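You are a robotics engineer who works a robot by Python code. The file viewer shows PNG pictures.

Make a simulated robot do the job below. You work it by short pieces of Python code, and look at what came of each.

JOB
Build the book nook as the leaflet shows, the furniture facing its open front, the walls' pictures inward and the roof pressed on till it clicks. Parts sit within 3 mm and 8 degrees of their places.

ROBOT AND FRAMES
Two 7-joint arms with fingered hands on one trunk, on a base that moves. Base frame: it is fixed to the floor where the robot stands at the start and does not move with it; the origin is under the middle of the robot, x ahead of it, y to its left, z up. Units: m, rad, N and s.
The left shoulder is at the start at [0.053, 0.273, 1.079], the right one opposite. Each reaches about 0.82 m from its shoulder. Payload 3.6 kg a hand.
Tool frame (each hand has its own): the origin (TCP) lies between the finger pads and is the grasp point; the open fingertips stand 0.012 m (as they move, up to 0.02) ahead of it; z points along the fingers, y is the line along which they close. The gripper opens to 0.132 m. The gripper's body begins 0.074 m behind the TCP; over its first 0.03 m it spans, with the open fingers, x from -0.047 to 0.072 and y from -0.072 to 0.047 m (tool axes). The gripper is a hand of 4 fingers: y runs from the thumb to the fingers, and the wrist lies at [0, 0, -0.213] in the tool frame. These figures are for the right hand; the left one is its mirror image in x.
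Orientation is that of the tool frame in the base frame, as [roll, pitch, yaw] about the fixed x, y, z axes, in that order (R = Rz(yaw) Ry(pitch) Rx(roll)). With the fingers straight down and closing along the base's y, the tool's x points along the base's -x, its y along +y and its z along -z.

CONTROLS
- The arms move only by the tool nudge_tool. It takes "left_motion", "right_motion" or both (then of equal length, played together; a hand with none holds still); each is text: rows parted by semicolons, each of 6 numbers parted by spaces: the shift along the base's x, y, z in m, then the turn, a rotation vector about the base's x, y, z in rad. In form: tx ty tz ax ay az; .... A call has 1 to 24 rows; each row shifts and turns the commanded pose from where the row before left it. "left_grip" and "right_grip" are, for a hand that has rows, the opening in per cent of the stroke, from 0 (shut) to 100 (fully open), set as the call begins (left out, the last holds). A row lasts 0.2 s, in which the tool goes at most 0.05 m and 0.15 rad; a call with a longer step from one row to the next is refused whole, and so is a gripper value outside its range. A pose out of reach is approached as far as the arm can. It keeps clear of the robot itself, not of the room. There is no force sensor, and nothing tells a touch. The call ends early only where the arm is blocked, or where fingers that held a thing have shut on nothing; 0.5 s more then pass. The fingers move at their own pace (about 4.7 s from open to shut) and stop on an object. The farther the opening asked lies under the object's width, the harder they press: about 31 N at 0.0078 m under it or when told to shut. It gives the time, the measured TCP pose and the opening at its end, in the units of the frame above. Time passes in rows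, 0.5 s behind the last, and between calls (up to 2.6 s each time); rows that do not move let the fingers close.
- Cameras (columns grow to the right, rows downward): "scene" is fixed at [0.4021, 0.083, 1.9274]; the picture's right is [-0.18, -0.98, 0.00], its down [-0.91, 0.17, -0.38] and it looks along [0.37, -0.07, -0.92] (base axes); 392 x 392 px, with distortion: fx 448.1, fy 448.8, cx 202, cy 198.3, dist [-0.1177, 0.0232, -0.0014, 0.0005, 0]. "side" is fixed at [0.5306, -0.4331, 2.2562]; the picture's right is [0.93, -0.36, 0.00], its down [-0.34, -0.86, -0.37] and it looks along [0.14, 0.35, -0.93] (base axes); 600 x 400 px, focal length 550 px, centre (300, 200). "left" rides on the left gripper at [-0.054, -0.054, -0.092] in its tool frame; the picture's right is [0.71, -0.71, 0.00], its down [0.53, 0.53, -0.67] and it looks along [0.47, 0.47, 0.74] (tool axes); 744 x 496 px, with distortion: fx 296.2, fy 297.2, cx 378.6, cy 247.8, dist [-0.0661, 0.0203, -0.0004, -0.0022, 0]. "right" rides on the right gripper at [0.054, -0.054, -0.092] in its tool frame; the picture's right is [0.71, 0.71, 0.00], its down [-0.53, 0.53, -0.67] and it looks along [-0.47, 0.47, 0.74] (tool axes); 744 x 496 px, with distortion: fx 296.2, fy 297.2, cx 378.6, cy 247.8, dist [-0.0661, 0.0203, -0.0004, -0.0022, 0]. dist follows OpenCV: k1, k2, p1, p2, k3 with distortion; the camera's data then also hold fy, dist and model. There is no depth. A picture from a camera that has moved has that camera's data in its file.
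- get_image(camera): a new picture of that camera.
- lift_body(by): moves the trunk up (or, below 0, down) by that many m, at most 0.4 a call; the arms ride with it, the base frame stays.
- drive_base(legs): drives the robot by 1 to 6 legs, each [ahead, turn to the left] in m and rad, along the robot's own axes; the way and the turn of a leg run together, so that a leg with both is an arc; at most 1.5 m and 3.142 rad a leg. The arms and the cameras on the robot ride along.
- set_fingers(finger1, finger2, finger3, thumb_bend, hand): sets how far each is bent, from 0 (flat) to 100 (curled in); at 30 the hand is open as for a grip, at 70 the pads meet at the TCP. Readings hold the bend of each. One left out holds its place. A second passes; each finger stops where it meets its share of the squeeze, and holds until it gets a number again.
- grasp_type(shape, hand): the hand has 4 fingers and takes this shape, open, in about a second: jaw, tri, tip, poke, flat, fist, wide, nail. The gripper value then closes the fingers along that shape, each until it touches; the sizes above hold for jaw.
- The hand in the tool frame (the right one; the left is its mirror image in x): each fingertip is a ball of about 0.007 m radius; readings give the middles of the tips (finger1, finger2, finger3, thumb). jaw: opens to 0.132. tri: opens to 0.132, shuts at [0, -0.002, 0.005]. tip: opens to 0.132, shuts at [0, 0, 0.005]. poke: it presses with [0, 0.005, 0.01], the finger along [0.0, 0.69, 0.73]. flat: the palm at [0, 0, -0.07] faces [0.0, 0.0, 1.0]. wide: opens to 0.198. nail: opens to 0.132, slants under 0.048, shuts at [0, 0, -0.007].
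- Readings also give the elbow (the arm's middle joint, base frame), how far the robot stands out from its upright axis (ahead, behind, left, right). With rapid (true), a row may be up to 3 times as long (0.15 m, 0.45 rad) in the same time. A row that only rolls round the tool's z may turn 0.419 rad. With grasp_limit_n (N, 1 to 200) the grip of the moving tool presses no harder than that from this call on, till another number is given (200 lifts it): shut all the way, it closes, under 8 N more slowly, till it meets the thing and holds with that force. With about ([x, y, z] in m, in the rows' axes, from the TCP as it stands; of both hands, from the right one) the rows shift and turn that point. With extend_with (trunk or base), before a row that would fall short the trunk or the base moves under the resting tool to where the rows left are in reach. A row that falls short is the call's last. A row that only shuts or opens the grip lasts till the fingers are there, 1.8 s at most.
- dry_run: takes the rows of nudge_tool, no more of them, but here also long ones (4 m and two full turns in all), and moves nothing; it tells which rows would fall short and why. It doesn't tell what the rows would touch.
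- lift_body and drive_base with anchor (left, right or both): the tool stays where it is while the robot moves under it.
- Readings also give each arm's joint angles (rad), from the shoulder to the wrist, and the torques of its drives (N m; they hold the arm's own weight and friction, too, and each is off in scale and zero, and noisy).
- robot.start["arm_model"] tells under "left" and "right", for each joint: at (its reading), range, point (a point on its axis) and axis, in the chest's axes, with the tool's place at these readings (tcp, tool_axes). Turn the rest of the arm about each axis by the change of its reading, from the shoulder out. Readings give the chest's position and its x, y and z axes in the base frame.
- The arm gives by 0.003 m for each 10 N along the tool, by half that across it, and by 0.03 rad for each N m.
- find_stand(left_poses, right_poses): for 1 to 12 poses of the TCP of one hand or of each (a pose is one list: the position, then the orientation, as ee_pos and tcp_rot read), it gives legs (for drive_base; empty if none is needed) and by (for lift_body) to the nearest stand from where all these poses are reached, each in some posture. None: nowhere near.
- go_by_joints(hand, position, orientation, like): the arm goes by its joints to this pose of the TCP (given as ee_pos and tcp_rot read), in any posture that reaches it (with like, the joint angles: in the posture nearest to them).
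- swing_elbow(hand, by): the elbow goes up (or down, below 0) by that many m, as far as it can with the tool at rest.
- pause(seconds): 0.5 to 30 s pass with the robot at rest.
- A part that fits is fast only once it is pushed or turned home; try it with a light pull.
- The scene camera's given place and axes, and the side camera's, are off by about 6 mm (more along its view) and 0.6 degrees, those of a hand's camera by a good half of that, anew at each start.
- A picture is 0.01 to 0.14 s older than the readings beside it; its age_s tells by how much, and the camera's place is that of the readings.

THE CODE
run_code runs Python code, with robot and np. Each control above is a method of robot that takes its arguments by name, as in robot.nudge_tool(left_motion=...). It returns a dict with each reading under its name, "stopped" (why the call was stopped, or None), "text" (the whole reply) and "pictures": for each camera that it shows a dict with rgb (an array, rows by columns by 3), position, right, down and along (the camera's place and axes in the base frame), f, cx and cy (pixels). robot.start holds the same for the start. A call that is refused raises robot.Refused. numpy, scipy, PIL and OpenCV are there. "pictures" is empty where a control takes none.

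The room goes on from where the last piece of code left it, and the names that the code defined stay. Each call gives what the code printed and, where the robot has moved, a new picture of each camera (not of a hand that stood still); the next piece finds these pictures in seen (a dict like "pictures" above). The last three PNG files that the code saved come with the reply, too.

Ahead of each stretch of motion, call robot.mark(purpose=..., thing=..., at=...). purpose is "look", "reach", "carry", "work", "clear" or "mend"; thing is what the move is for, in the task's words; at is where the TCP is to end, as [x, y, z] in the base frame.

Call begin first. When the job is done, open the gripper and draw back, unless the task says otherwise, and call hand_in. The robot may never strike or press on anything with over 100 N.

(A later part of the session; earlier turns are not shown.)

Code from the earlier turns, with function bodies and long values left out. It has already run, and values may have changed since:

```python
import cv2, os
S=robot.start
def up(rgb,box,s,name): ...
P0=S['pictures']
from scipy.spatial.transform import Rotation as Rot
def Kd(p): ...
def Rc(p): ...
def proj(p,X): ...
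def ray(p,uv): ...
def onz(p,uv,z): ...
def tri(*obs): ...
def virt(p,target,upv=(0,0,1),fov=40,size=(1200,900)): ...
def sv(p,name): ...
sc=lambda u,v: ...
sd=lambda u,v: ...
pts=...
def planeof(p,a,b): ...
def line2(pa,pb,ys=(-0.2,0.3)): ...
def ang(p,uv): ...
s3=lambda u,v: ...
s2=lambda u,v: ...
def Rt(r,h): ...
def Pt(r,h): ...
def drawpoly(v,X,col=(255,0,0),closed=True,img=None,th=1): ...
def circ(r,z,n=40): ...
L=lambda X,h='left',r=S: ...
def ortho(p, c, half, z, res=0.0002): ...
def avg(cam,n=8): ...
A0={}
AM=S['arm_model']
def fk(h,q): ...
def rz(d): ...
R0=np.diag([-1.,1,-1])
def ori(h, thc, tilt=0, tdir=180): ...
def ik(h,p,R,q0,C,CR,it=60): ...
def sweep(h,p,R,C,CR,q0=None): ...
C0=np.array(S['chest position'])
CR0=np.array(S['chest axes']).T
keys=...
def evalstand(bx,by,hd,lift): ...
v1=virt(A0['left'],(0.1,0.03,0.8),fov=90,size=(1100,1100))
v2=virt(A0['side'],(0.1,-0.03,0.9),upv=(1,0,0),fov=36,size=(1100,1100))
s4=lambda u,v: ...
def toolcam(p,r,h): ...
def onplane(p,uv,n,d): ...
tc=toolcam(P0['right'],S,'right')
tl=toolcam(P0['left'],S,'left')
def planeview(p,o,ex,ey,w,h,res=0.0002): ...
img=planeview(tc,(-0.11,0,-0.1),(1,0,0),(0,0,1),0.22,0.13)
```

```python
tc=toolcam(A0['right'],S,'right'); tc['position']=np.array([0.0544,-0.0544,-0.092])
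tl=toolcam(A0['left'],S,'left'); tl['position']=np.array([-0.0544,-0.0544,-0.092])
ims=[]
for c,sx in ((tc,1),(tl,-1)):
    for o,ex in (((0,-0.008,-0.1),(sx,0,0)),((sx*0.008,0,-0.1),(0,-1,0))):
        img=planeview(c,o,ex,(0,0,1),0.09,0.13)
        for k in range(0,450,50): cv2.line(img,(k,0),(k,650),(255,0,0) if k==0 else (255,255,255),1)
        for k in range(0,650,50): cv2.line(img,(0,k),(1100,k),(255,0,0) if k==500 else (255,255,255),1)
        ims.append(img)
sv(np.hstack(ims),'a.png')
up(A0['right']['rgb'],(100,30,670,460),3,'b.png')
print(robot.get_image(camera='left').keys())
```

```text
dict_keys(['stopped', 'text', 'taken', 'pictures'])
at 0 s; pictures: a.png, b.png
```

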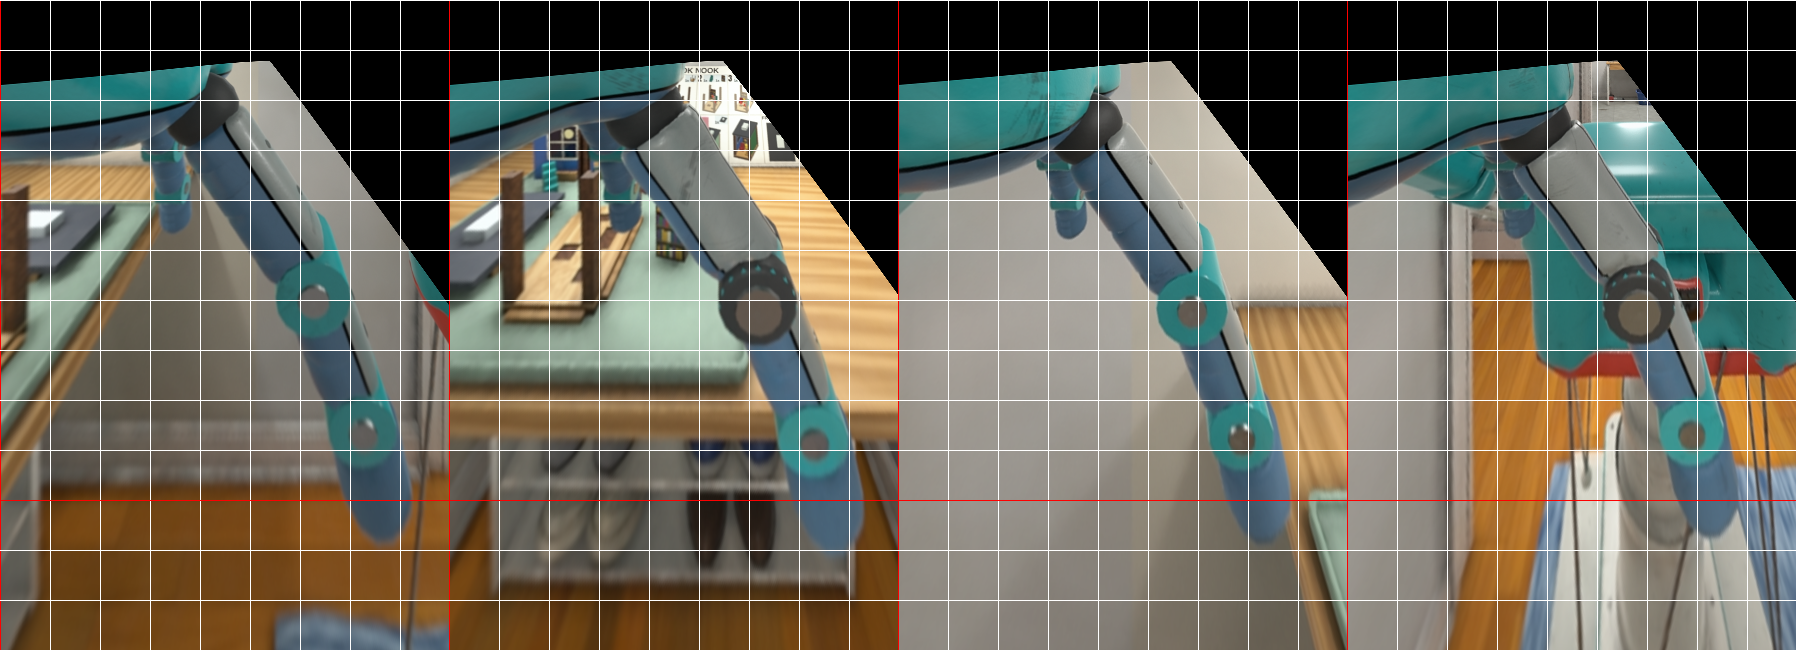

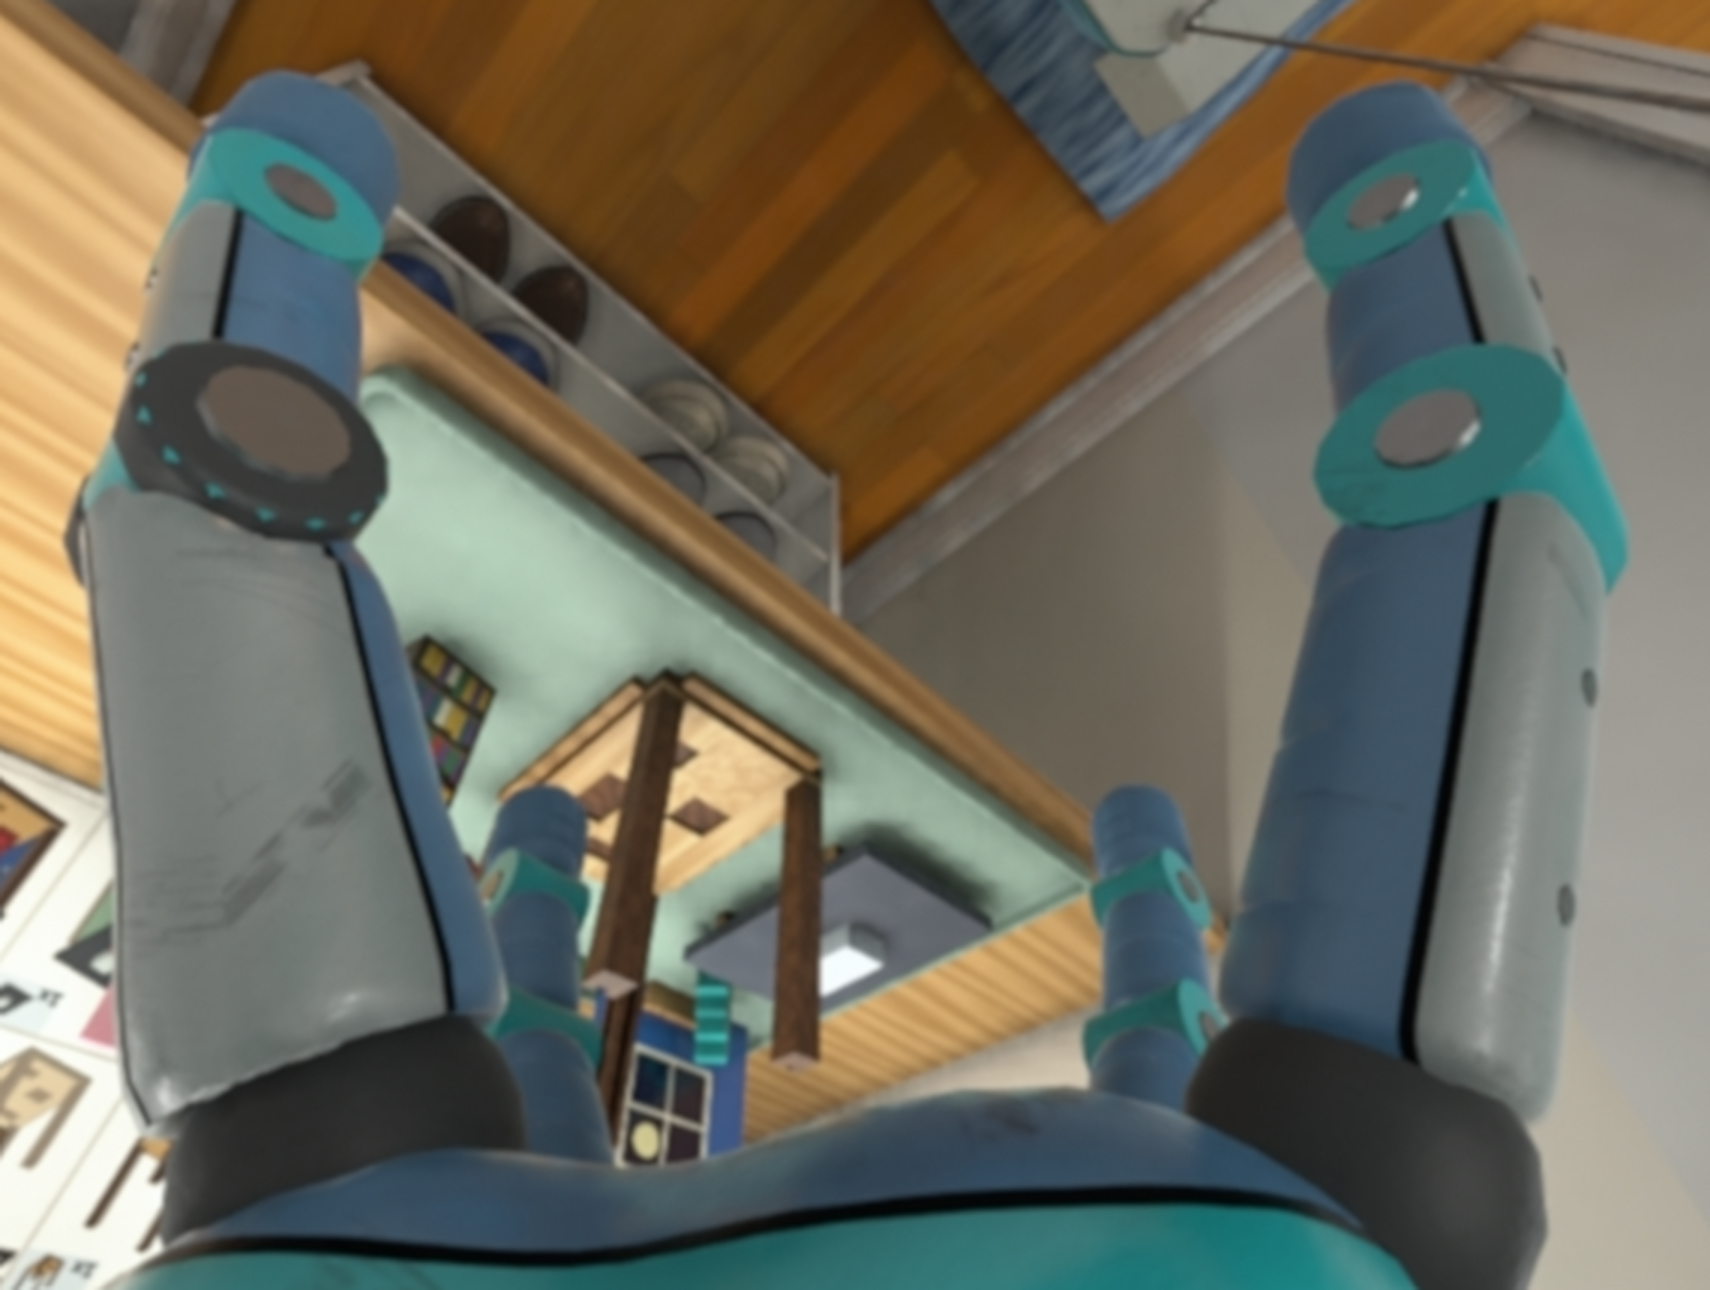

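```python
LOG=[]
def show(r):
    print('stopped:',r['stopped'],'t',r.get('time'))
    for k in r:
        if k in('stopped','text','pictures','time'): continue
        print(k,r[k])
robot.mark(purpose="reach",thing="stairs",at=[0.869,0.217,0.943])
r=robot.drive_base(legs=[[0.175,-0.40],[0.175,0.45]])
show(r); r1=r; print(r['pictures'].keys())
```

```text
stopped: None t 3.6
left_ee_pos [0.7352, 0.069, 1.2228]
left_tcp_rot [3.141, 0.001, -3.098]
left_width 0.132
left_shape jaw
left_bend [30.0, 30.0, 30.0, 30.0]
left_fingertips [[-0.073, -0.0004, 0.0051], [0.0009, 0.0731, 0.0054], [0.0723, -0.0001, 0.0048], [0.0005, -0.074, 0.0038]]
left_joint angles [2.346, 0.853, -1.332, 1.279, -0.88, 2.012, -0.457]
left_joint torques [10.63, 2.58, 3.91, -2.56, -0.01, -0.01, -0.08]
left_elbow [0.5933, 0.2795, 1.2995]
right_ee_pos [0.7444, -0.1958, 1.129]
right_tcp_rot [3.141, -0.003, -3.101]
right_width 0.1317
right_shape jaw
right_bend [30.0, 30.0, 30.0, 30.0]
right_fingertips [[0.0721, 0.0002, 0.0049], [0.0003, 0.0712, 0.005], [-0.0719, 0.0006, 0.0044], [0.0002, -0.0726, 0.0048]]
right_joint angles [2.29, 0.976, -1.48, 1.632, -0.867, 1.728, 2.74]
right_joint torques [10.72, 0.58, 5.49, -2.68, 0.07, 0.1, -0.11]
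right_elbow [0.6214, -0.4528, 1.2803]
trunk travel left (down, up) [-0.325, 0.35]
robot x, y, heading [0.3461, -0.078, 0.043]
stands out [0.48, 0.257, 0.413, 0.452]
chest position [0.3593, -0.0767, 1.0476]
chest axes [[0.996, 0.0415, -0.0787], [-0.0416, 0.9991, -0.0002], [0.0786, 0.0035, 0.9969]]
dict_keys([])
at 4 s; pictures: scene, right, left, side
```

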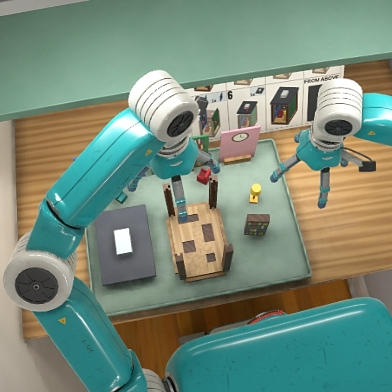

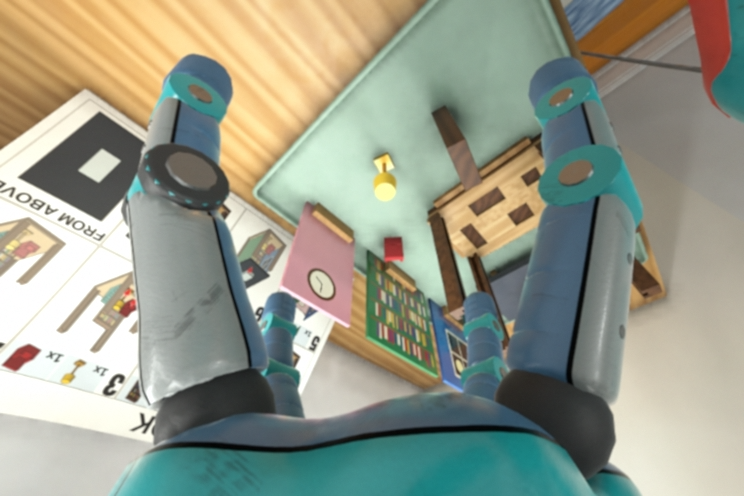

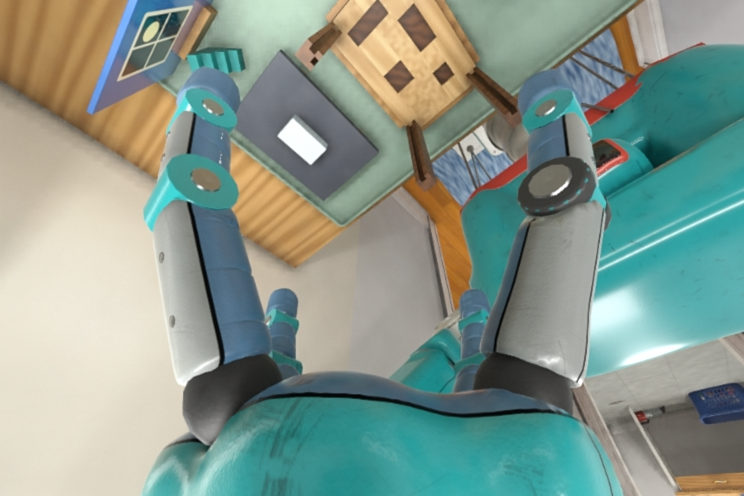

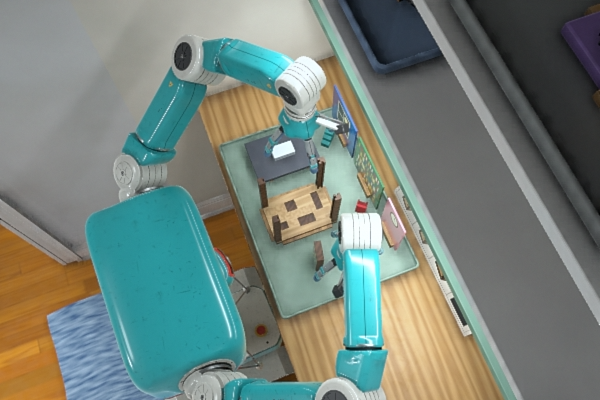

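```python
SH={0:dict(A0,r=S)}
def snap(r,cams=('left','right','scene','side'),n=6):
    k=max(SH)+1; SH[k]={'r':r}
    for c in cams: SH[k][c],_=avg(c,n if c in('left','right') else 2)
    print('shot',k); return SH[k]
A=snap(r1)
for h in ('left','right'): print(toolcam(A[h],r1,h)['position'],A[h]['position'])
sv(virt(A['right'],(1.03,-0.24,1.05),fov=70,size=(1400,1100)),'a.png')
sv(virt(A['right'],(0.8,-0.03,0.95),fov=55,size=(1400,1100)),'b.png')
sv(virt(A['left'],(0.75,0.13,0.93),upv=(1,0,0),fov=55,size=(1400,1200)),'c.png')
```

```text
shot 1
[-0.0567 -0.0529 -0.0907] [0.7941 0.0186 1.3135]
[ 0.053  -0.0546 -0.092 ] [ 0.6939 -0.2526  1.2211]
at 4 s; pictures: a.png, b.png, c.png
```

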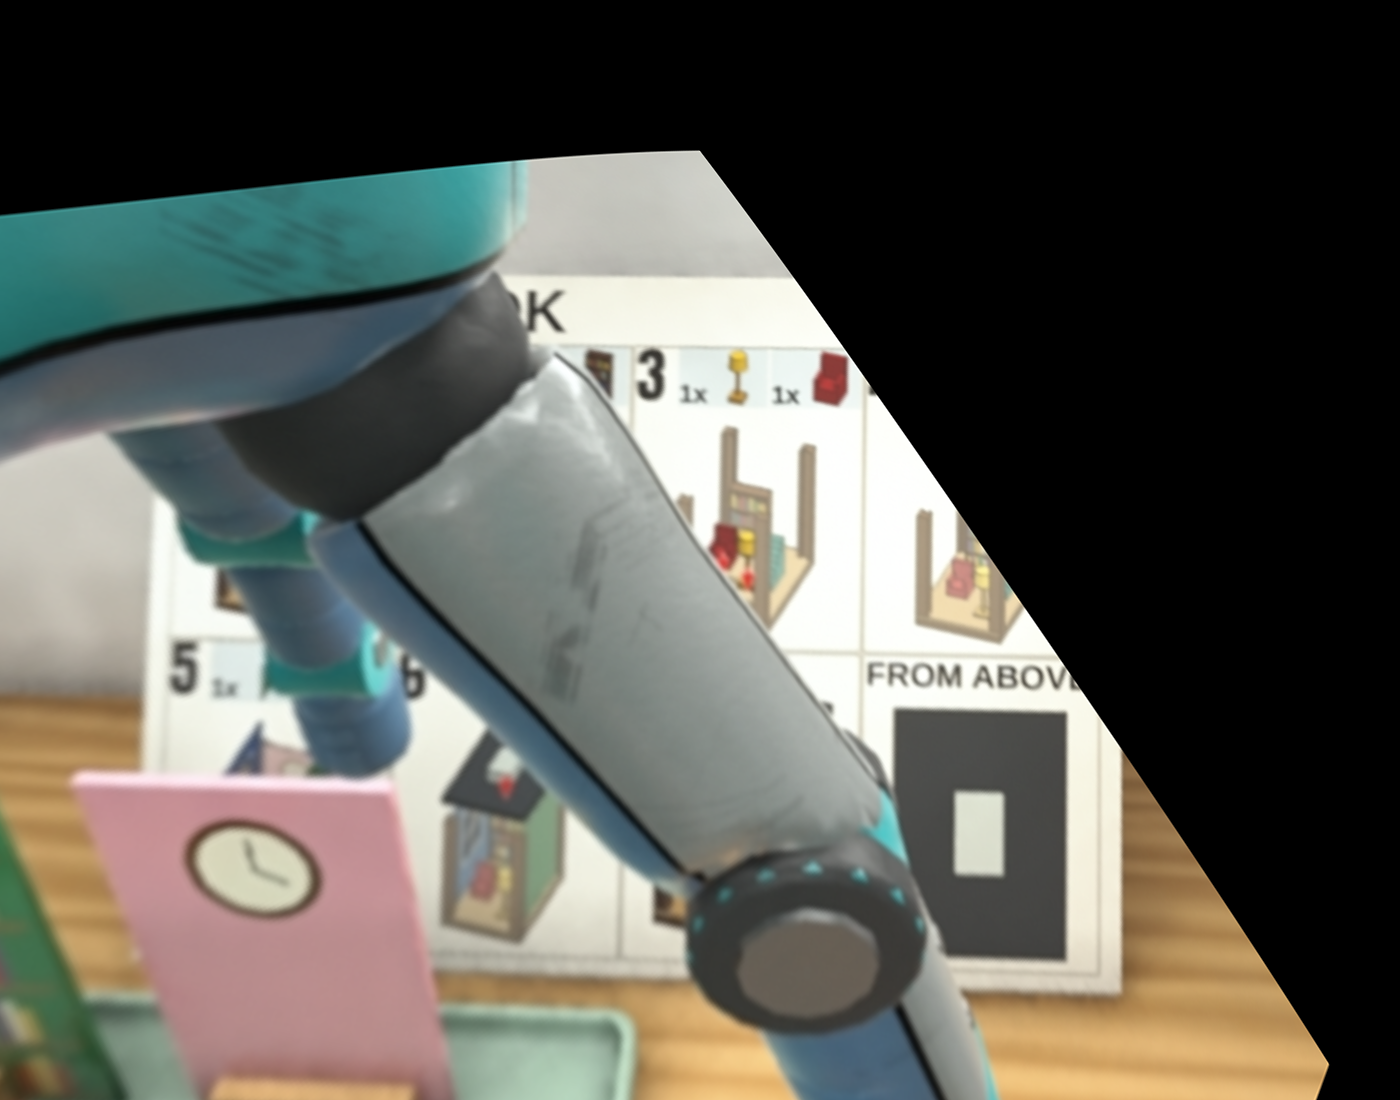

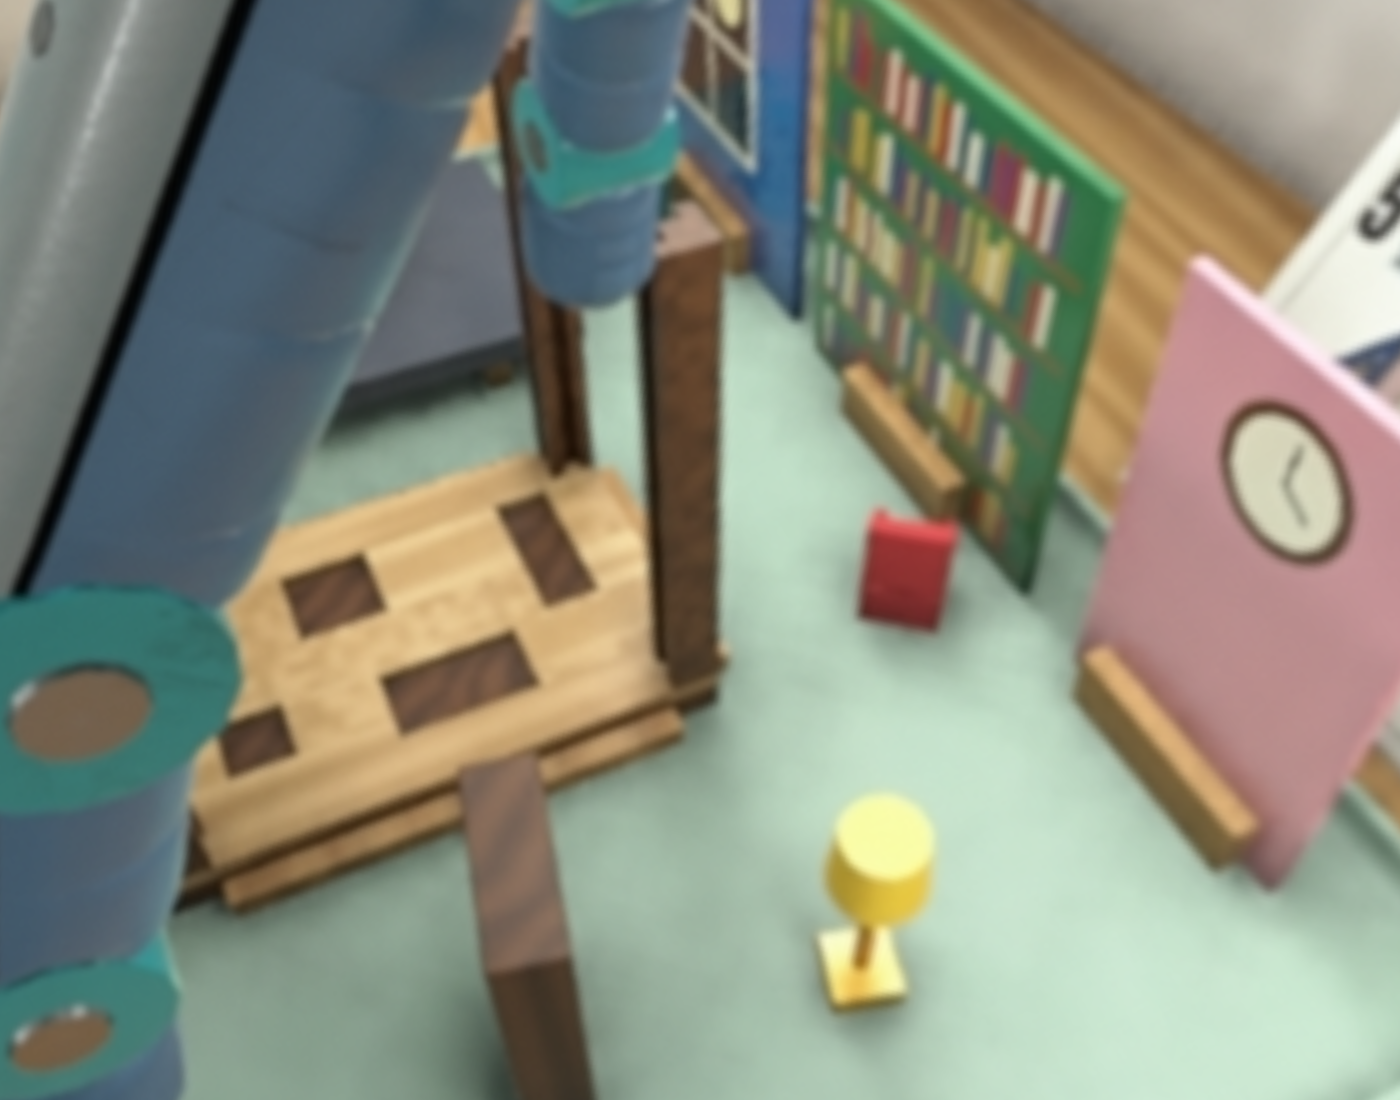

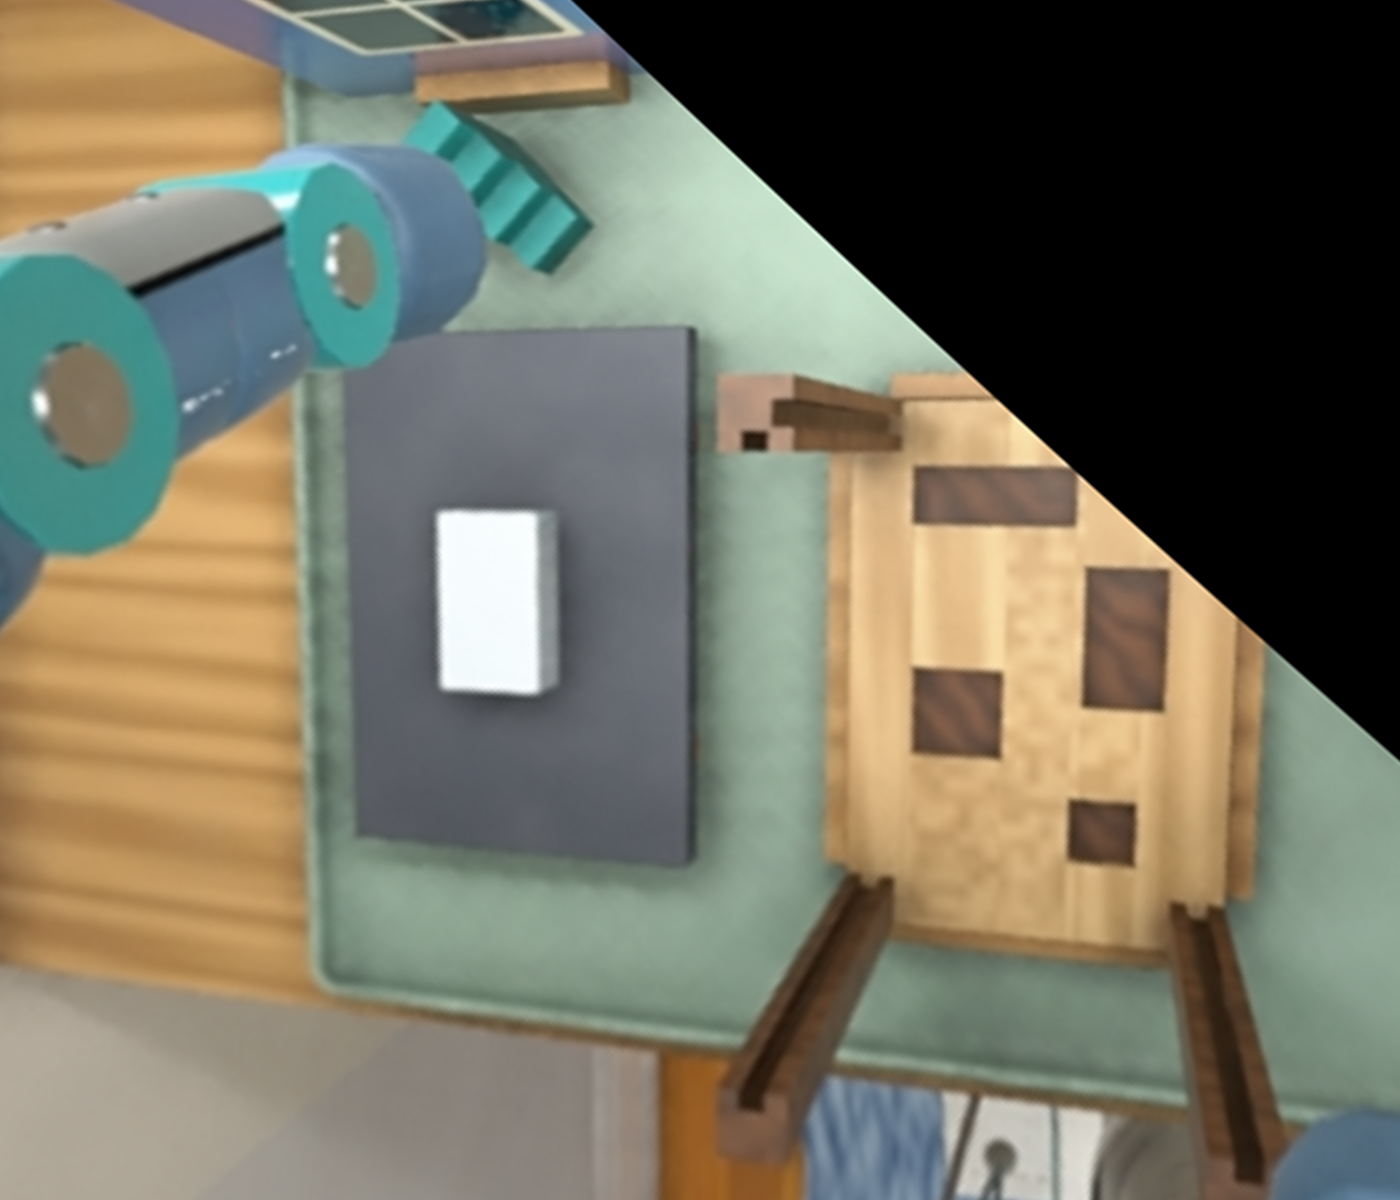

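```python
import itertools
from scipy.ndimage import map_coordinates, gaussian_filter1d
from scipy.spatial import cKDTree
PV={};PR={}
def par(n,v,s):
    PV[n]=np.atleast_1d(np.array(v,float)).copy(); PR[n]=(PV[n].copy(),np.broadcast_to(np.array(s,float),PV[n].shape).copy())
rv=lambda w:cv2.Rodrigues(np.array(w,float))[0]
par('zm',0.905,0.01)
par('nook',[0.711,0.036,0],[0.01,0.01,0.02]); par('nookd',[0.085,0.0585,0.017,0.003,0.151,0.017,0.006,0.005,0.0085],[.003,.003,.004,.001,.003,.001,.001,.001,.001])
par('pk',[0.053,0.013,0.009,0.0245, 0.0107,-0.027,0.0215,0.0115, -0.0145,0.0235,0.0135,0.0135, -0.05,-0.022,0.0102,0.0102],0.002)
par('stairs',[0.863,0.21,np.radians(43)],[.01,.01,.1]); par('stairsd',[0.02,0.01,0.048],0.003)
par('book',[0.709,-0.1,np.radians(-12)],[.01,.01,.1]); par('bookd',[0.008,0.0235,0.093],0.003)
par('chair',[0.865,-0.01,np.radians(235)],[.01,.01,.1]); par('chaird',[0.012,0.012,0.034,0.014,0.022,0.005,0.004],0.003)
par('lamp',[0.79,-0.117,np.radians(-16)],[.01,.01,.1]); par('lampd',[0.009,0.004,0.05,0.069,0.011],0.003)
par('pink',[0.905,-0.101,0,0],[.01,.01,.02,.02]); par('green',[0.905,0.0455,0,0],[.01,.01,.02,.02]); par('blue',[0.905,0.208,0,0],[.01,.01,.02,.02])
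par('walld',[0.002,0.0455,0.072,0.149],[.0005,.002,.002,.003])
par('holdd',[0.905,0.003,0.011,0.034,0.016],[.01,.0005,.002,.003,.004])
par('roof',[0.73,0.208,0],[.01,.01,.03]); par('roofd',[0.089,0.062,0.022,0.006,0.025,0.015,0.016],0.003)
par('m_left',np.zeros(6),[.0035]*3+[.006]*3); par('m_right',np.zeros(6),[.0035]*3+[.006]*3)
par('m_scene',np.zeros(6),[.006,.006,.012]+[.01]*3); par('m_side',np.zeros(6),[.006,.006,.012]+[.01]*3)
def bx(x0,x1,y0,y1,z0,z1): return np.array([[min(x0,x1),min(y0,y1),min(z0,z1)],[max(x0,x1),max(y0,y1),max(z0,z1)]])
def shape(n,P):
    pos=[];neg=[];extra=[]
    if n=='nook':
        a,b,zf,pd,H,ps,gw,gd,go=P['nookd']
        pos.append(bx(-a,a,-b,b,-zf,0))
        for cx,cy,hx,hy in P['pk'].reshape(4,4): neg.append(bx(cx-hx,cx+hx,cy-hy,cy+hy,-pd,0))
        for sx in(-1,1):
            for sy in(-1,1):
                pos.append(bx(sx*a,sx*(a-ps),sy*b,sy*(b-ps),0,H))
                neg.append(bx(sx*(a-ps),sx*(a-ps+gd),sy*(b-go)-gw/2,sy*(b-go)+gw/2,0,H))
                if sx>0: neg.append(bx(a-go-gw/2,a-go+gw/2,sy*(b-ps),sy*(b-ps+gd),0,H))
    elif n=='stairs':
        a,b,h=P['stairsd']
        for i in range(4): pos.append(bx(-a+i*a/2,a,-b,b,i*h/4,(i+1)*h/4))
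    elif n=='book':
        a,b,h=P['bookd']; pos.append(bx(-a,a,-b,b,0,h))
    elif n=='chair':
        a,b,h,hs,ha,tb,ta=P['chaird']; pos.append(bx(-a,a,-b,b,0,ha)); pos.append(bx(a-tb,a,-b,b,ha,h)); neg.append(bx(-a,a-tb,-b+ta,b-ta,hs,ha))
    elif n=='lamp':
        a,hb,h0,h1,r=P['lampd']; pos.append(bx(-a,a,-a,a,0,hb))
        for z in(h0,h1):
            c=circ(r,z,25); extra+=[[c[i],c[i+1]] for i in range(24)]
    elif n in('pink','green','blue'):
        t,wp,ws,h=P['walld']; w=wp if n=='pink' else ws; pos.append(bx(-t,t,-w,w,0,h))
    elif n[:2]=='h_':
        x,g,o,w,h=P['holdd']; pos+=[bx(-o,-g,-w,w,0,h),bx(o,g,-w,w,0,h)]
    elif n=='roof':
        a,b,zt,t,wa,wb,wh=P['roofd']; pos+=[bx(-a,a,-b,b,-t,0),bx(-wa,wa,-wb,wb,0,wh)]
    return pos,neg,extra
OBJ=['nook','stairs','book','chair','lamp','pink','green','blue','h_pink','h_green','h_blue','roof']
MNT={'left':(np.array([-0.0544,-0.0544,-0.092]),Rc(dict(right=[.7071,-.7071,0],down=[.5261,.5261,-.6682],along=[.4725,.4725,.744])).T),
     'right':(np.array([0.0544,-0.0544,-0.092]),Rc(dict(right=[.7071,.7071,0],down=[-.5261,.5261,-.6682],along=[-.4725,.4725,.744])).T)}
def tool0(k,h):
    s=SH[k]
    if 't0'+h not in s:
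        Rs=[Rt(s['r'],h)]; ts=[Pt(s['r'],h)]
        if h in s:
            R=Rc(s[h]).T@MNT[h][1].T; Rs.append(R); ts.append(s[h]['position']-R@MNT[h][0])
        s['t0'+h]=(Rot.from_matrix(np.array(Rs)).mean().as_matrix(),np.mean(ts,0))
    return s['t0'+h]
def tool(k,h,P=None):
    P=PV if P is None else P; n='e%d%s'%(k,h)
    if n not in PV: par(n,np.zeros(6),[.0008]*3+[.0015]*3)
    R,t=tool0(k,h); e=P.get(n,PV[n]); return rv(e[3:])@R,t+e[:3]
def cam(k,c,P=None):
    P=PV if P is None else P; p=dict(SH[k][c]); m=P['m_'+c]
    if c in MNT:
        R,t=tool(k,c,P); o=t+R@MNT[c][0]; Q=R@MNT[c][1]
    else: o=p['position']; Q=Rc(p).T
    o=o+Q@m[:3]; Q=Q@rv(m[3:]); p.update(position=o,right=Q[:,0],down=Q[:,1],along=Q[:,2]); return p
STATE={}
def pose(n,k,P=None):
    P=PV if P is None else P
    st=(STATE if k is None else SH[k].get('state',{})).get(n); zm=P['zm'][0]
    if st is not None:
        v=P[st[1]]; R=rv(v[3:])@st[2]; t=v[:3]
        if st[0] in MNT:
            Rh,th=tool(max(SH) if k is None else k,st[0],P); return Rh@R,th+Rh@t
        return R,t
    if n[:2]=='h_': return np.eye(3),np.array([P['holdd'][0],P[n[2:]][1],zm])
    v=P[n]; R=rv([0,0,v[2]])
    if len(v)>3: R=R@rv([0,v[3],0])
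    z=zm+(P['nookd'][2] if n=='nook' else P['roofd'][2] if n=='roof' else 0)
    return R,np.array([v[0],v[1],z])
EI=[(a,b) for a in itertools.product((0,1),repeat=3) for b in itertools.product((0,1),repeat=3) if a<b and sum(x!=y for x,y in zip(a,b))==1]
EIa=np.array(EI)
def edges(n,P):
    pos,neg,extra=shape(n,P); B=np.array(pos+neg)
    E=B[:,EIa,np.arange(3)].reshape(-1,2,3)
    return np.concatenate([E,np.array(extra)]) if extra else E
def inb(X,B): 
    if len(B)==0: return np.zeros(len(X),bool)
    B=np.array(B); return ((X[:,None]>B[None,:,0])&(X[:,None]<B[None,:,1])).all(2).any(1)
def cells(n,P):
    pos,neg,_=shape(n,P); out=list(pos)
    for g in neg:
        nw=[]
        for b in out:
            if (np.minimum(b[1],g[1])-np.maximum(b[0],g[0])<=1e-7).any(): nw.append(b); continue
            b=b.copy()
            for ax in (2,0,1):
                if g[0,ax]>b[0,ax]+1e-7: c=b.copy(); c[1,ax]=g[0,ax]; nw.append(c); b[0,ax]=g[0,ax]
                if g[1,ax]<b[1,ax]-1e-7: c=b.copy(); c[0,ax]=g[1,ax]; nw.append(c); b[1,ax]=g[1,ax]
        out=nw
    if n=='lamp':
        a,hb,h0,h1,r=P['lampd']; r-=0.0003
        out+=[bx(-r*np.cos(t),r*np.cos(t),-r*np.sin(t),r*np.sin(t),h0,h1) for t in np.radians([10,25,45,65,80])]+[bx(-.002,.002,-.002,.002,hb,h0)]
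    return np.array(out)
def fingerpts(tip):
    # base, two joints and tip of a finger from its tip (tool frame)
    tip=np.array(tip,float); return tip
FD={'right':np.array([[1,0,0],[0,1,0],[-1,0,0],[0,-1,0.]]),'left':np.array([[-1,0,0],[0,1,0],[1,0,0],[0,-1,0.]])}
def finger(d,r,z=0.005):
    b=np.array([0.035,-0.074]); t=np.array([r,z]); u=(t-b); Ln=np.linalg.norm(u); u/=Ln; nrm=np.array([u[1],-u[0]])
    bul=np.sqrt(max(0.0888**2-Ln**2,0))*0.40
    pts=[b,b+u*Ln*0.485+nrm*bul,b+u*Ln*0.815+nrm*bul*0.72,t]
    return [d*p[0]+np.array([0,0,p[1]]) for p in pts]
def handcaps(h,rs,zs=(0.005,)*4,camera=True):
    C=[]
    for d,r,z in zip(FD[h],rs,zs):
        f=finger(d,r,z); C+=[(f[0],f[1],0.0095),(f[1],f[2],0.0085),(f[2],f[3],0.0075)]
        C.append((d*0.031+[0,0,-0.083],d*0.029+[0,0,-0.105],0.0145))
    for t in np.radians(np.arange(0,360,30)):
        d=np.array([np.cos(t),np.sin(t),0]); C.append((d*0.027+[0,0,-0.082],d*0.025+[0,0,-0.2],0.012))
    if camera:
        d=MNT[h][0]*[1,1,0]; d=d/np.linalg.norm(d)
        C+=[(d*0.03+[0,0,-0.125],d*0.085+[0,0,-0.102],0.008),(d*0.085+[0,0,-0.101],d*0.0851+[0,0,-0.101],0.015)]
    return C
def robotcaps(k,c):
    C=[]; r=SH[k]['r']
    for h in MNT:
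        R,t=tool(k,h); T=np.array(r[h+'_fingertips'])
        for a,b,q in handcaps(h,(T*FD[h]).sum(1),T[:,2],camera=(c!=h)): C.append((t+R@a,t+R@b,q+0.0015))
        C.append((t+R@[0,0,-0.09],t+R@[0,0,-0.2],0.024))
        if c!=h:
            w=t+R@[0,0,-0.213]; e=np.array(r[h+'_elbow']); s=np.array(r['chest position'])+np.array(r['chest axes']).T@AM[h]['point'][1]
            C+=[(w,e,0.06),(e,s,0.075)]
    return C
def segdist(o,X,a,b):
    d1=X-o; d2=b-a; r=o-a; A=(d1*d1).sum(1); E=d2@d2; F=d2@r; Cc=d1@r; B=d1@d2
    s=np.clip((B*F-Cc*E)/np.maximum(A*E-B*B,1e-18),0,1); t=np.clip((B*s+F)/E,0,1); s=np.clip((B*t-Cc)/A,0,1)
    return np.linalg.norm(o+s[:,None]*d1-a-t[:,None]*d2,axis=1)
def visible(k,c,X,o,rob=True):
    ok=np.ones(len(X),bool); D=np.linalg.norm(X-o,axis=1)
    for n in OBJ:
        R,t=pose(n,k); B=cells(n,PV); ol=R.T@(o-t); d=(X-t)@R-ol; d[abs(d)<1e-12]=1e-12
        t0=(B[None,:,0]+2e-5-ol)/d[:,None]; t1=(B[None,:,1]-2e-5-ol)/d[:,None]
        tn=np.minimum(t0,t1).max(2); tf=np.maximum(t0,t1).min(2)
        ok&=~((tn<tf)&(tf>0)&(tn<(1-0.0003/D)[:,None])).any(1)
    if rob:
        for a,b,q in robotcaps(k,c): ok&=segdist(o,X,a,b)>q
    return ok
def samples(k,c,step=2.0,rob=True):
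    p=cam(k,c); H,W=p['rgb'].shape[:2]; out=[]
    for oi,n in enumerate(OBJ):
        E=edges(n,PV); pos,neg,extra=shape(n,PV); R,t=pose(n,k); Ew=E@R.T+t
        ln=np.linalg.norm(E[:,1]-E[:,0],axis=1); mid=Ew.mean(1)-p['position']; dist=np.linalg.norm(mid,axis=1)
        sn=np.linalg.norm(np.cross(mid/dist[:,None],Ew[:,1]-Ew[:,0]),axis=1)
        m=np.clip((sn*p['f']/dist/step).round().astype(int),1,150)
        ei=np.repeat(np.arange(len(E)),m); tt=np.concatenate([(np.arange(x)+.5)/x for x in m])
        Xl=E[ei,0]+tt[:,None]*(E[ei,1]-E[ei,0]); ax=abs(E[ei,1]-E[ei,0]).argmax(1); cnt=0
        for s1,s2_ in itertools.product((-1,1),repeat=2):
            Y=Xl+1e-5*(s1*np.eye(3)[(ax+1)%3]+s2_*np.eye(3)[(ax+2)%3]); cnt=cnt+(inb(Y,pos)&~inb(Y,neg))
        ok=(cnt%2==1)|(ei>=len(E)-len(extra))
        X=Xl@R.T+t; dv=Ew[ei,1]-Ew[ei,0]; dv/=np.linalg.norm(dv,axis=1)[:,None]
        u=proj(p,X); tg=proj(p,X+dv*1e-4)-u; tg/=np.linalg.norm(tg,axis=1)[:,None]+1e-12
        cs=((X-p['position'])@p['along'])/np.linalg.norm(X-p['position'],axis=1)
        ok&=(u[:,0]>4)&(u[:,0]<W-5)&(u[:,1]>4)&(u[:,1]<H-5)&(cs>0.45)
        out.append(np.c_[np.full(len(ei),oi),ei,tt,X,u,tg,cnt][ok])
    o=np.concatenate(out); return o[visible(k,c,o[:,3:6],p['position'],rob)]
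MEAS={}
def measure(k,c,w=2.0,objs=None,gmin=7,sep=2.8):
    s=samples(k,c); img=SH[k][c]['rgb'].astype(float); u=s[:,6:8]; tg=s[:,8:10]; nr=np.c_[-tg[:,1],tg[:,0]]
    keep=np.ones(len(s),bool)
    pr=cKDTree(u).query_pairs(sep,output_type='ndarray')
    for i,j in((pr[:,0],pr[:,1]),(pr[:,1],pr[:,0])):
        bad=(abs(((u[j]-u[i])*nr[i]).sum(1))>0.6)&(abs(((u[j]-u[i])*tg[i]).sum(1))<1.3); keep[i[bad]]=False
    if objs is not None: keep&=np.isin(s[:,0],[OBJ.index(n) for n in objs])
    s=s[keep];u=u[keep];tg=tg[keep];nr=nr[keep]
    d=np.arange(-w-1.5,w+1.51,0.25); Q=u[:,None,None]+d[None,:,None,None]*nr[:,None,None]+np.array([-.7,0,.7])[None,None,:,None]*tg[:,None,None]
    pf=np.stack([map_coordinates(img[...,ch],[Q[...,1],Q[...,0]],order=3,mode='nearest').mean(2) for ch in range(3)],-1)
    g=np.linalg.norm(gaussian_filter1d(pf,1.6,axis=1,order=1,mode='nearest'),axis=2)*4
    pk=(g[:,1:-1]>g[:,:-2])&(g[:,1:-1]>=g[:,2:])&(abs(d[1:-1])<=w)
    scv=g[:,1:-1]*pk*np.exp(-0.5*(d[1:-1]/(0.8*w))**2); j=scv.argmax(1)+1; i=np.arange(len(s))
    ok=(scv.max(1)>0)&(g[i,j]>gmin)
    off=d[j]+0.25*0.5*(g[i,j-1]-g[i,j+1])/np.minimum(g[i,j-1]-2*g[i,j]+g[i,j+1],-1e-9)
    wt=np.clip(g[i,j]/25,0.3,1)
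    key=s[:,0]*1000+s[:,1]; _,inv,cn=np.unique(key[ok],return_inverse=True,return_counts=True)
    MEAS[k,c]=dict(o=s[ok,0].astype(int),e=s[ok,1].astype(int),t=s[ok,2],u=(u+off[:,None]*nr)[ok],n=nr[ok],w=wt[ok]/np.sqrt(np.maximum(cn[inv]/5,1)))
    return ok.sum()
PTS={}
def resid_img(k,c,P,Ec,raw=False):
    p=cam(k,c,P); out=[]; ws=[]
    if (k,c) in MEAS and len(MEAS[k,c]['o']):
        m=MEAS[k,c]; X=np.zeros((len(m['o']),3))
        for oi in np.unique(m['o']):
            n=OBJ[oi]; i=m['o']==oi
            if n not in Ec: Ec[n]=edges(n,P)
            E=Ec[n][m['e'][i]]; R,t=pose(n,k,P); X[i]=(E[:,0]+m['t'][i,None]*(E[:,1]-E[:,0]))@R.T+t
        out.append(((proj(p,X)-m['u'])*m['n']).sum(1)); ws.append(m['w'])
    for f,uv in PTS.get((k,c),[]): out.append((proj(p,f(P,k))[0]-uv)*0.3); ws.append(np.ones(2)*2)
    if not out: return np.zeros(0),np.zeros(0)
    return np.concatenate(out),np.concatenate(ws)
def solve(imgs,free=None,it=4,sig=0.35,verbose=True):
    for k,c in imgs: cam(k,c)
    if free is None: free=[n for n in PV if not(n[0]=='e' and n[1].isdigit())]
    free=list(dict.fromkeys(list(free)+['e%d%s'%(k,c) for k,c in imgs if c in MNT]))
    idx=[(n,i) for n in free for i in range(len(PV[n]))]
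    mu=np.array([PR[n][0][i] for n,i in idx]); sg=np.array([PR[n][1][i] for n,i in idx])
    for _ in range(it):
        E0={}; base=[resid_img(k,c,PV,E0) for k,c in imgs]; r=np.concatenate([b[0] for b in base]); w=np.concatenate([b[1] for b in base])
        J=np.zeros((len(r),len(idx))); o=np.r_[0,np.cumsum([len(b[0]) for b in base])]
        for j,(n,i) in enumerate(idx):
            P=dict(PV); P[n]=PV[n].copy(); P[n][i]+=1e-6; Ec={} if (n[-1]=='d' or n=='pk') else E0
            for a,(k,c) in enumerate(imgs):
                if n[0]=='e' and n[1].isdigit() and n not in('e%dleft'%k,'e%dright'%k): continue
                if n[:2]=='m_' and n!='m_'+c: continue
                J[o[a]:o[a+1],j]=(resid_img(k,c,P,Ec)[0]-base[a][0])/1e-6
        x=np.array([PV[n][i] for n,i in idx]); dx=np.zeros(len(x))
        for _2 in range(6):
            W=w/sig/np.sqrt(1+((r+J@dx)/(0.5 if _2 else 3))**2)
            Hs=(J*W[:,None]).T@(J*W[:,None])+np.diag(1/sg**2); dx=-np.linalg.solve(Hs,J.T@(W*W*r)+(x-mu)/sg**2)
        for j,(n,i) in enumerate(idx): PV[n][i]+=dx[j]
    global SD
    sdv=np.sqrt(np.diag(np.linalg.inv(Hs))); SD={n:np.array([sdv[j] for j,(m,i) in enumerate(idx) if m==n]) for n in free}
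    if verbose: print({(k,c):(len(b[0]),round(float(np.median(abs(b[0]))),2)) for (k,c),b in zip(imgs,base) if len(b[0])})
def view(k,c,target,fov=40,size=(1200,900),upv=(0,0,1),ov=True,meas=False,rob=False):
    p=cam(k,c); v=virt(p,target,upv,fov,size); v['src']=p
    if ov:
        s=samples(k,c,step=max(0.5,7*p['f']/v['f']),rob=rob)
        for q in proj(v,s[:,3:6]):
            if abs(q).max()<5000: cv2.circle(v['rgb'],(int(q[0]*16),int(q[1]*16)),16,(255,0,255),-1,cv2.LINE_AA,4)
    return v
def v2p(v,p,uv): return proj(p,p['position']+ray(v,uv))[0]
def OP(n,f): 
    def g(P,k):
        R,t=pose(n,k,P); return t+R@np.array(f(P))
    return g
def pkc(i,sx,sy): return OP('nook',lambda P:[P['pk'][4*i]+sx*P['pk'][4*i+2],P['pk'][4*i+1]+sy*P['pk'][4*i+3],0])
def postc(sx,sy,ix,iy): return OP('nook',lambda P:[sx*(P['nookd'][0]-ix*P['nookd'][5]),sy*(P['nookd'][1]-iy*P['nookd'][5]),P['nookd'][4]])
def wallc(n,sx,sy,z): return OP(n,lambda P:[sx*P['walld'][0],sy*P['walld'][1 if n=='pink' else 2],z*P['walld'][3]])
def roofc(sx,sy): return OP('roof',lambda P:[sx*P['roofd'][0],sy*P['roofd'][1],0])
lampt=OP('lamp',lambda P:[0,0,P['lampd'][3]]); bookt=OP('book',lambda P:[0,0,P['bookd'][2]]); whitet=OP('roof',lambda P:[0,0,P['roofd'][6]])
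vl=virt(A['left'],(0.75,0.13,0.93),upv=(1,0,0),fov=55,size=(1400,1200)); vr=virt(A['right'],(0.8,-0.03,0.95),fov=55,size=(1400,1100))
v0=virt(P0['right'],P0['right']['position']+ray(P0['right'],(330,330)),fov=50)
PTS[1,'left']=[(f,v2p(vl,A['left'],u)) for f,u in [(pkc(0,1,1),(915,466)),(pkc(0,-1,-1),(1077,526)),(pkc(1,1,-1),(1171,568)),(pkc(1,-1,1),(1083,708)),(pkc(2,1,1),(913,667)),(pkc(2,-1,-1),(1001,759)),(pkc(3,1,1),(1069,799)),(pkc(3,-1,-1),(1134,867)),(postc(1,1,0,0),(719,376)),(postc(1,1,1,1),(794,451)),(postc(-1,1,0,0),(720,1156)),(roofc(1,-1),(688,326)),(roofc(-1,-1),(686,865)),(roofc(-1,1),(356,835)),(whitet,(489,603))]]
PTS[1,'right']=[(f,v2p(vr,A['right'],u)) for f,u in [(pkc(0,1,1),(545,491)),(pkc(0,-1,-1),(547,606)),(pkc(1,1,-1),(539,685)),(pkc(1,-1,1),(381,676)),(pkc(2,1,1),(365,553)),(pkc(2,-1,-1),(299,638)),(pkc(3,1,1),(284,707)),(pkc(3,-1,-1),(229,780)),(postc(1,-1,0,0),(724,238)),(wallc('pink',-1,1,1),(1190,264)),(wallc('green',-1,-1,1),(1117,199)),(lampt,(885,837)),(bookt,(514,860))]]
PTS[0,'right']=[(f,v2p(v0,P0['right'],u)) for f,u in [(postc(-1,1,.5,.5),(434,256)),(postc(-1,-1,.5,.5),(691,333)),(pkc(2,0,0),(606,566)),(roofc(-1,-1),(362,541)),(roofc(-1,1),(168,453)),(roofc(1,-1),(600,373))]]
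fm={'roofFL':roofc(-1,1),'roofBL':roofc(1,1),'lampTop':lampt,'blueTL':wallc('blue',0,1,1),'blueTR':wallc('blue',0,-1,1),'greenTL':wallc('green',0,1,1),'greenTR':wallc('green',0,-1,1),'pinkTL':wallc('pink',0,1,1),'pinkTR':wallc('pink',0,-1,1),'postBL':postc(1,1,.5,.5),'postBR':postc(1,-1,.5,.5),'postFL':postc(-1,1,.5,.5),'postFR':postc(-1,-1,.5,.5),'chairmark':pkc(2,0,0),'stairmark':pkc(0,0,0),'shelfmark':pkc(1,0,0),'shelftop':bookt,'roofwhite':whitet,'stairtop':OP('stairs',lambda P:[P['stairsd'][0]*.75,0,P['stairsd'][2]])}
PTS[0,'scene']=[(f,sc(*pts[n][0])) for n,f in fm.items()]; PTS[0,'side']=[(f,sd(*pts[n][1])) for n,f in fm.items()]
IM=[(0,'scene'),(0,'side'),(0,'right'),(1,'left'),(1,'right')]
solve(IM)
PTS0=dict(PTS); PTS.clear()
for w in (2,1.5,1.2):
    for k,c in IM: measure(k,c,w)
    solve(IM,it=2)
for n in SD: print(n,PV[n],SD[n])
sv(view(1,'left',(0.75,0.13,0.93),55,(1400,1200),(1,0,0)),'a.png'); sv(view(1,'right',(0.8,-0.03,0.95),55,(1400,1100)),'b.png'); sv(view(0,'scene',(0.79,0.06,0.95),26,(1400,1100)),'c.png')
```

```text
{(0, 'scene'): (38, 0.04), (0, 'side'): (38, 0.04), (0, 'right'): (12, 0.05), (1, 'left'): (30, 0.05), (1, 'right'): (26, 0.06)}
{(0, 'scene'): (534, 0.14), (0, 'side'): (362, 0.15), (0, 'right'): (426, 0.25), (1, 'left'): (788, 0.1), (1, 'right'): (576, 0.22)}
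{(0, 'scene'): (556, 0.15), (0, 'side'): (364, 0.14), (0, 'right'): (459, 0.24), (1, 'left'): (887, 0.09), (1, 'right'): (732, 0.23)}
{(0, 'scene'): (540, 0.14), (0, 'side'): (370, 0.14), (0, 'right'): (462, 0.23), (1, 'left'): (910, 0.09), (1, 'right'): (632, 0.2)}
zm [0.8785] [0.0027]
nook [ 0.717   0.0352 -0.001 ] [0.0018 0.0019 0.0017]
nookd [0.0854 0.0586 0.0105 0.0003 0.1587 0.0157 0.0058 0.0042 0.0078] [0.0003 0.0002 0.0003 0.0002 0.0005 0.0001 0.0002 0.0001 0.0001]
pk [ 0.0558  0.0139  0.0093  0.0251  0.0121 -0.0269  0.0221  0.0122 -0.0137  0.0238  0.0142  0.0142 -0.0495 -0.0219  0.0101  0.0102] [0.0002 0.0001 0.0001 0.0001 0.0001 0.0001 0.0001 0.0001 0.0001 0.0001 0.0001 0.0001 0.0002 0.0001 0.0001 0.0001]
stairs [0.8753 0.2147 0.7676] [0.002  0.0021 0.0138]
stairsd [0.0221 0.0127 0.0529] [0.0006 0.0002 0.002 ]
book [ 0.7148 -0.1046 -0.2182] [0.0018 0.0019 0.0058]
bookd [0.0087 0.0246 0.095 ] [0.0001 0.0001 0.0005]
chair [ 0.8674 -0.0089  4.0679] [0.0034 0.0034 0.066 ]
chaird [0.0118 0.0119 0.034  0.014  0.022  0.005  0.004 ] [0.0029 0.0029 0.003  0.003  0.003  0.003  0.003 ]
lamp [ 0.7972 -0.1214 -0.2992] [0.0019 0.0019 0.0264]
lampd [0.0094 0.0032 0.0449 0.0684 0.0112] [0.0001 0.0007 0.0006 0.0005 0.0001]
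pink [ 0.9131 -0.104  -0.0105 -0.0121] [0.0019 0.0019 0.005  0.0036]
green [ 0.9136  0.045  -0.0078 -0.0111] [0.0019 0.0019 0.003  0.0033]
blue [ 0.9143  0.2082 -0.0023 -0.018 ] [0.002  0.002  0.0024 0.0023]
walld [0.0024 0.0461 0.073  0.1519] [0.0001 0.0003 0.0003 0.0006]
holdd [0.908  0.0023 0.0141 0.033  0.0124] [0.002  0.0003 0.0003 0.0004 0.0008]
roof [ 0.7373  0.2088 -0.0006] [0.0019 0.002  0.0031]
roofd [0.0894 0.0634 0.0231 0.0061 0.0297 0.0178 0.0173] [0.0003 0.0003 0.0005 0.0027 0.0002 0.0001 0.0003]
m_left [ 0.0046  0.0062 -0.0012 -0.0049 -0.0016 -0.0017] [0.0019 0.0021 0.0022 0.0016 0.0018 0.0019]
m_right [ 0.0037  0.0012  0.001   0.0013  0.0026 -0.0002] [0.0019 0.0022 0.0022 0.0015 0.0016 0.0016]
m_scene [ 0.003   0.0019  0.0121 -0.0023 -0.0021  0.009 ] [0.0022 0.0023 0.0032 0.0015 0.0014 0.0015]
m_side [-0.0003  0.0025  0.0035 -0.0048  0.0048 -0.0053] [0.0028 0.0031 0.004  0.0019 0.0017 0.0017]
e0right [ 0.0006 -0.0003  0.0002 -0.0018  0.0007 -0.0006] [0.0007 0.0006 0.0006 0.0012 0.0012 0.0012]
e1left [-0.0003 -0.      0.0003  0.0003 -0.     -0.0001] [0.0008 0.0008 0.0008 0.0015 0.0015 0.0015]
e1right [-0.0007  0.0005 -0.0002  0.0017 -0.0005  0.0007] [0.0007 0.0006 0.0006 0.0012 0.0012 0.0012]
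at 4 s; pictures: a.png, b.png, c.png
```

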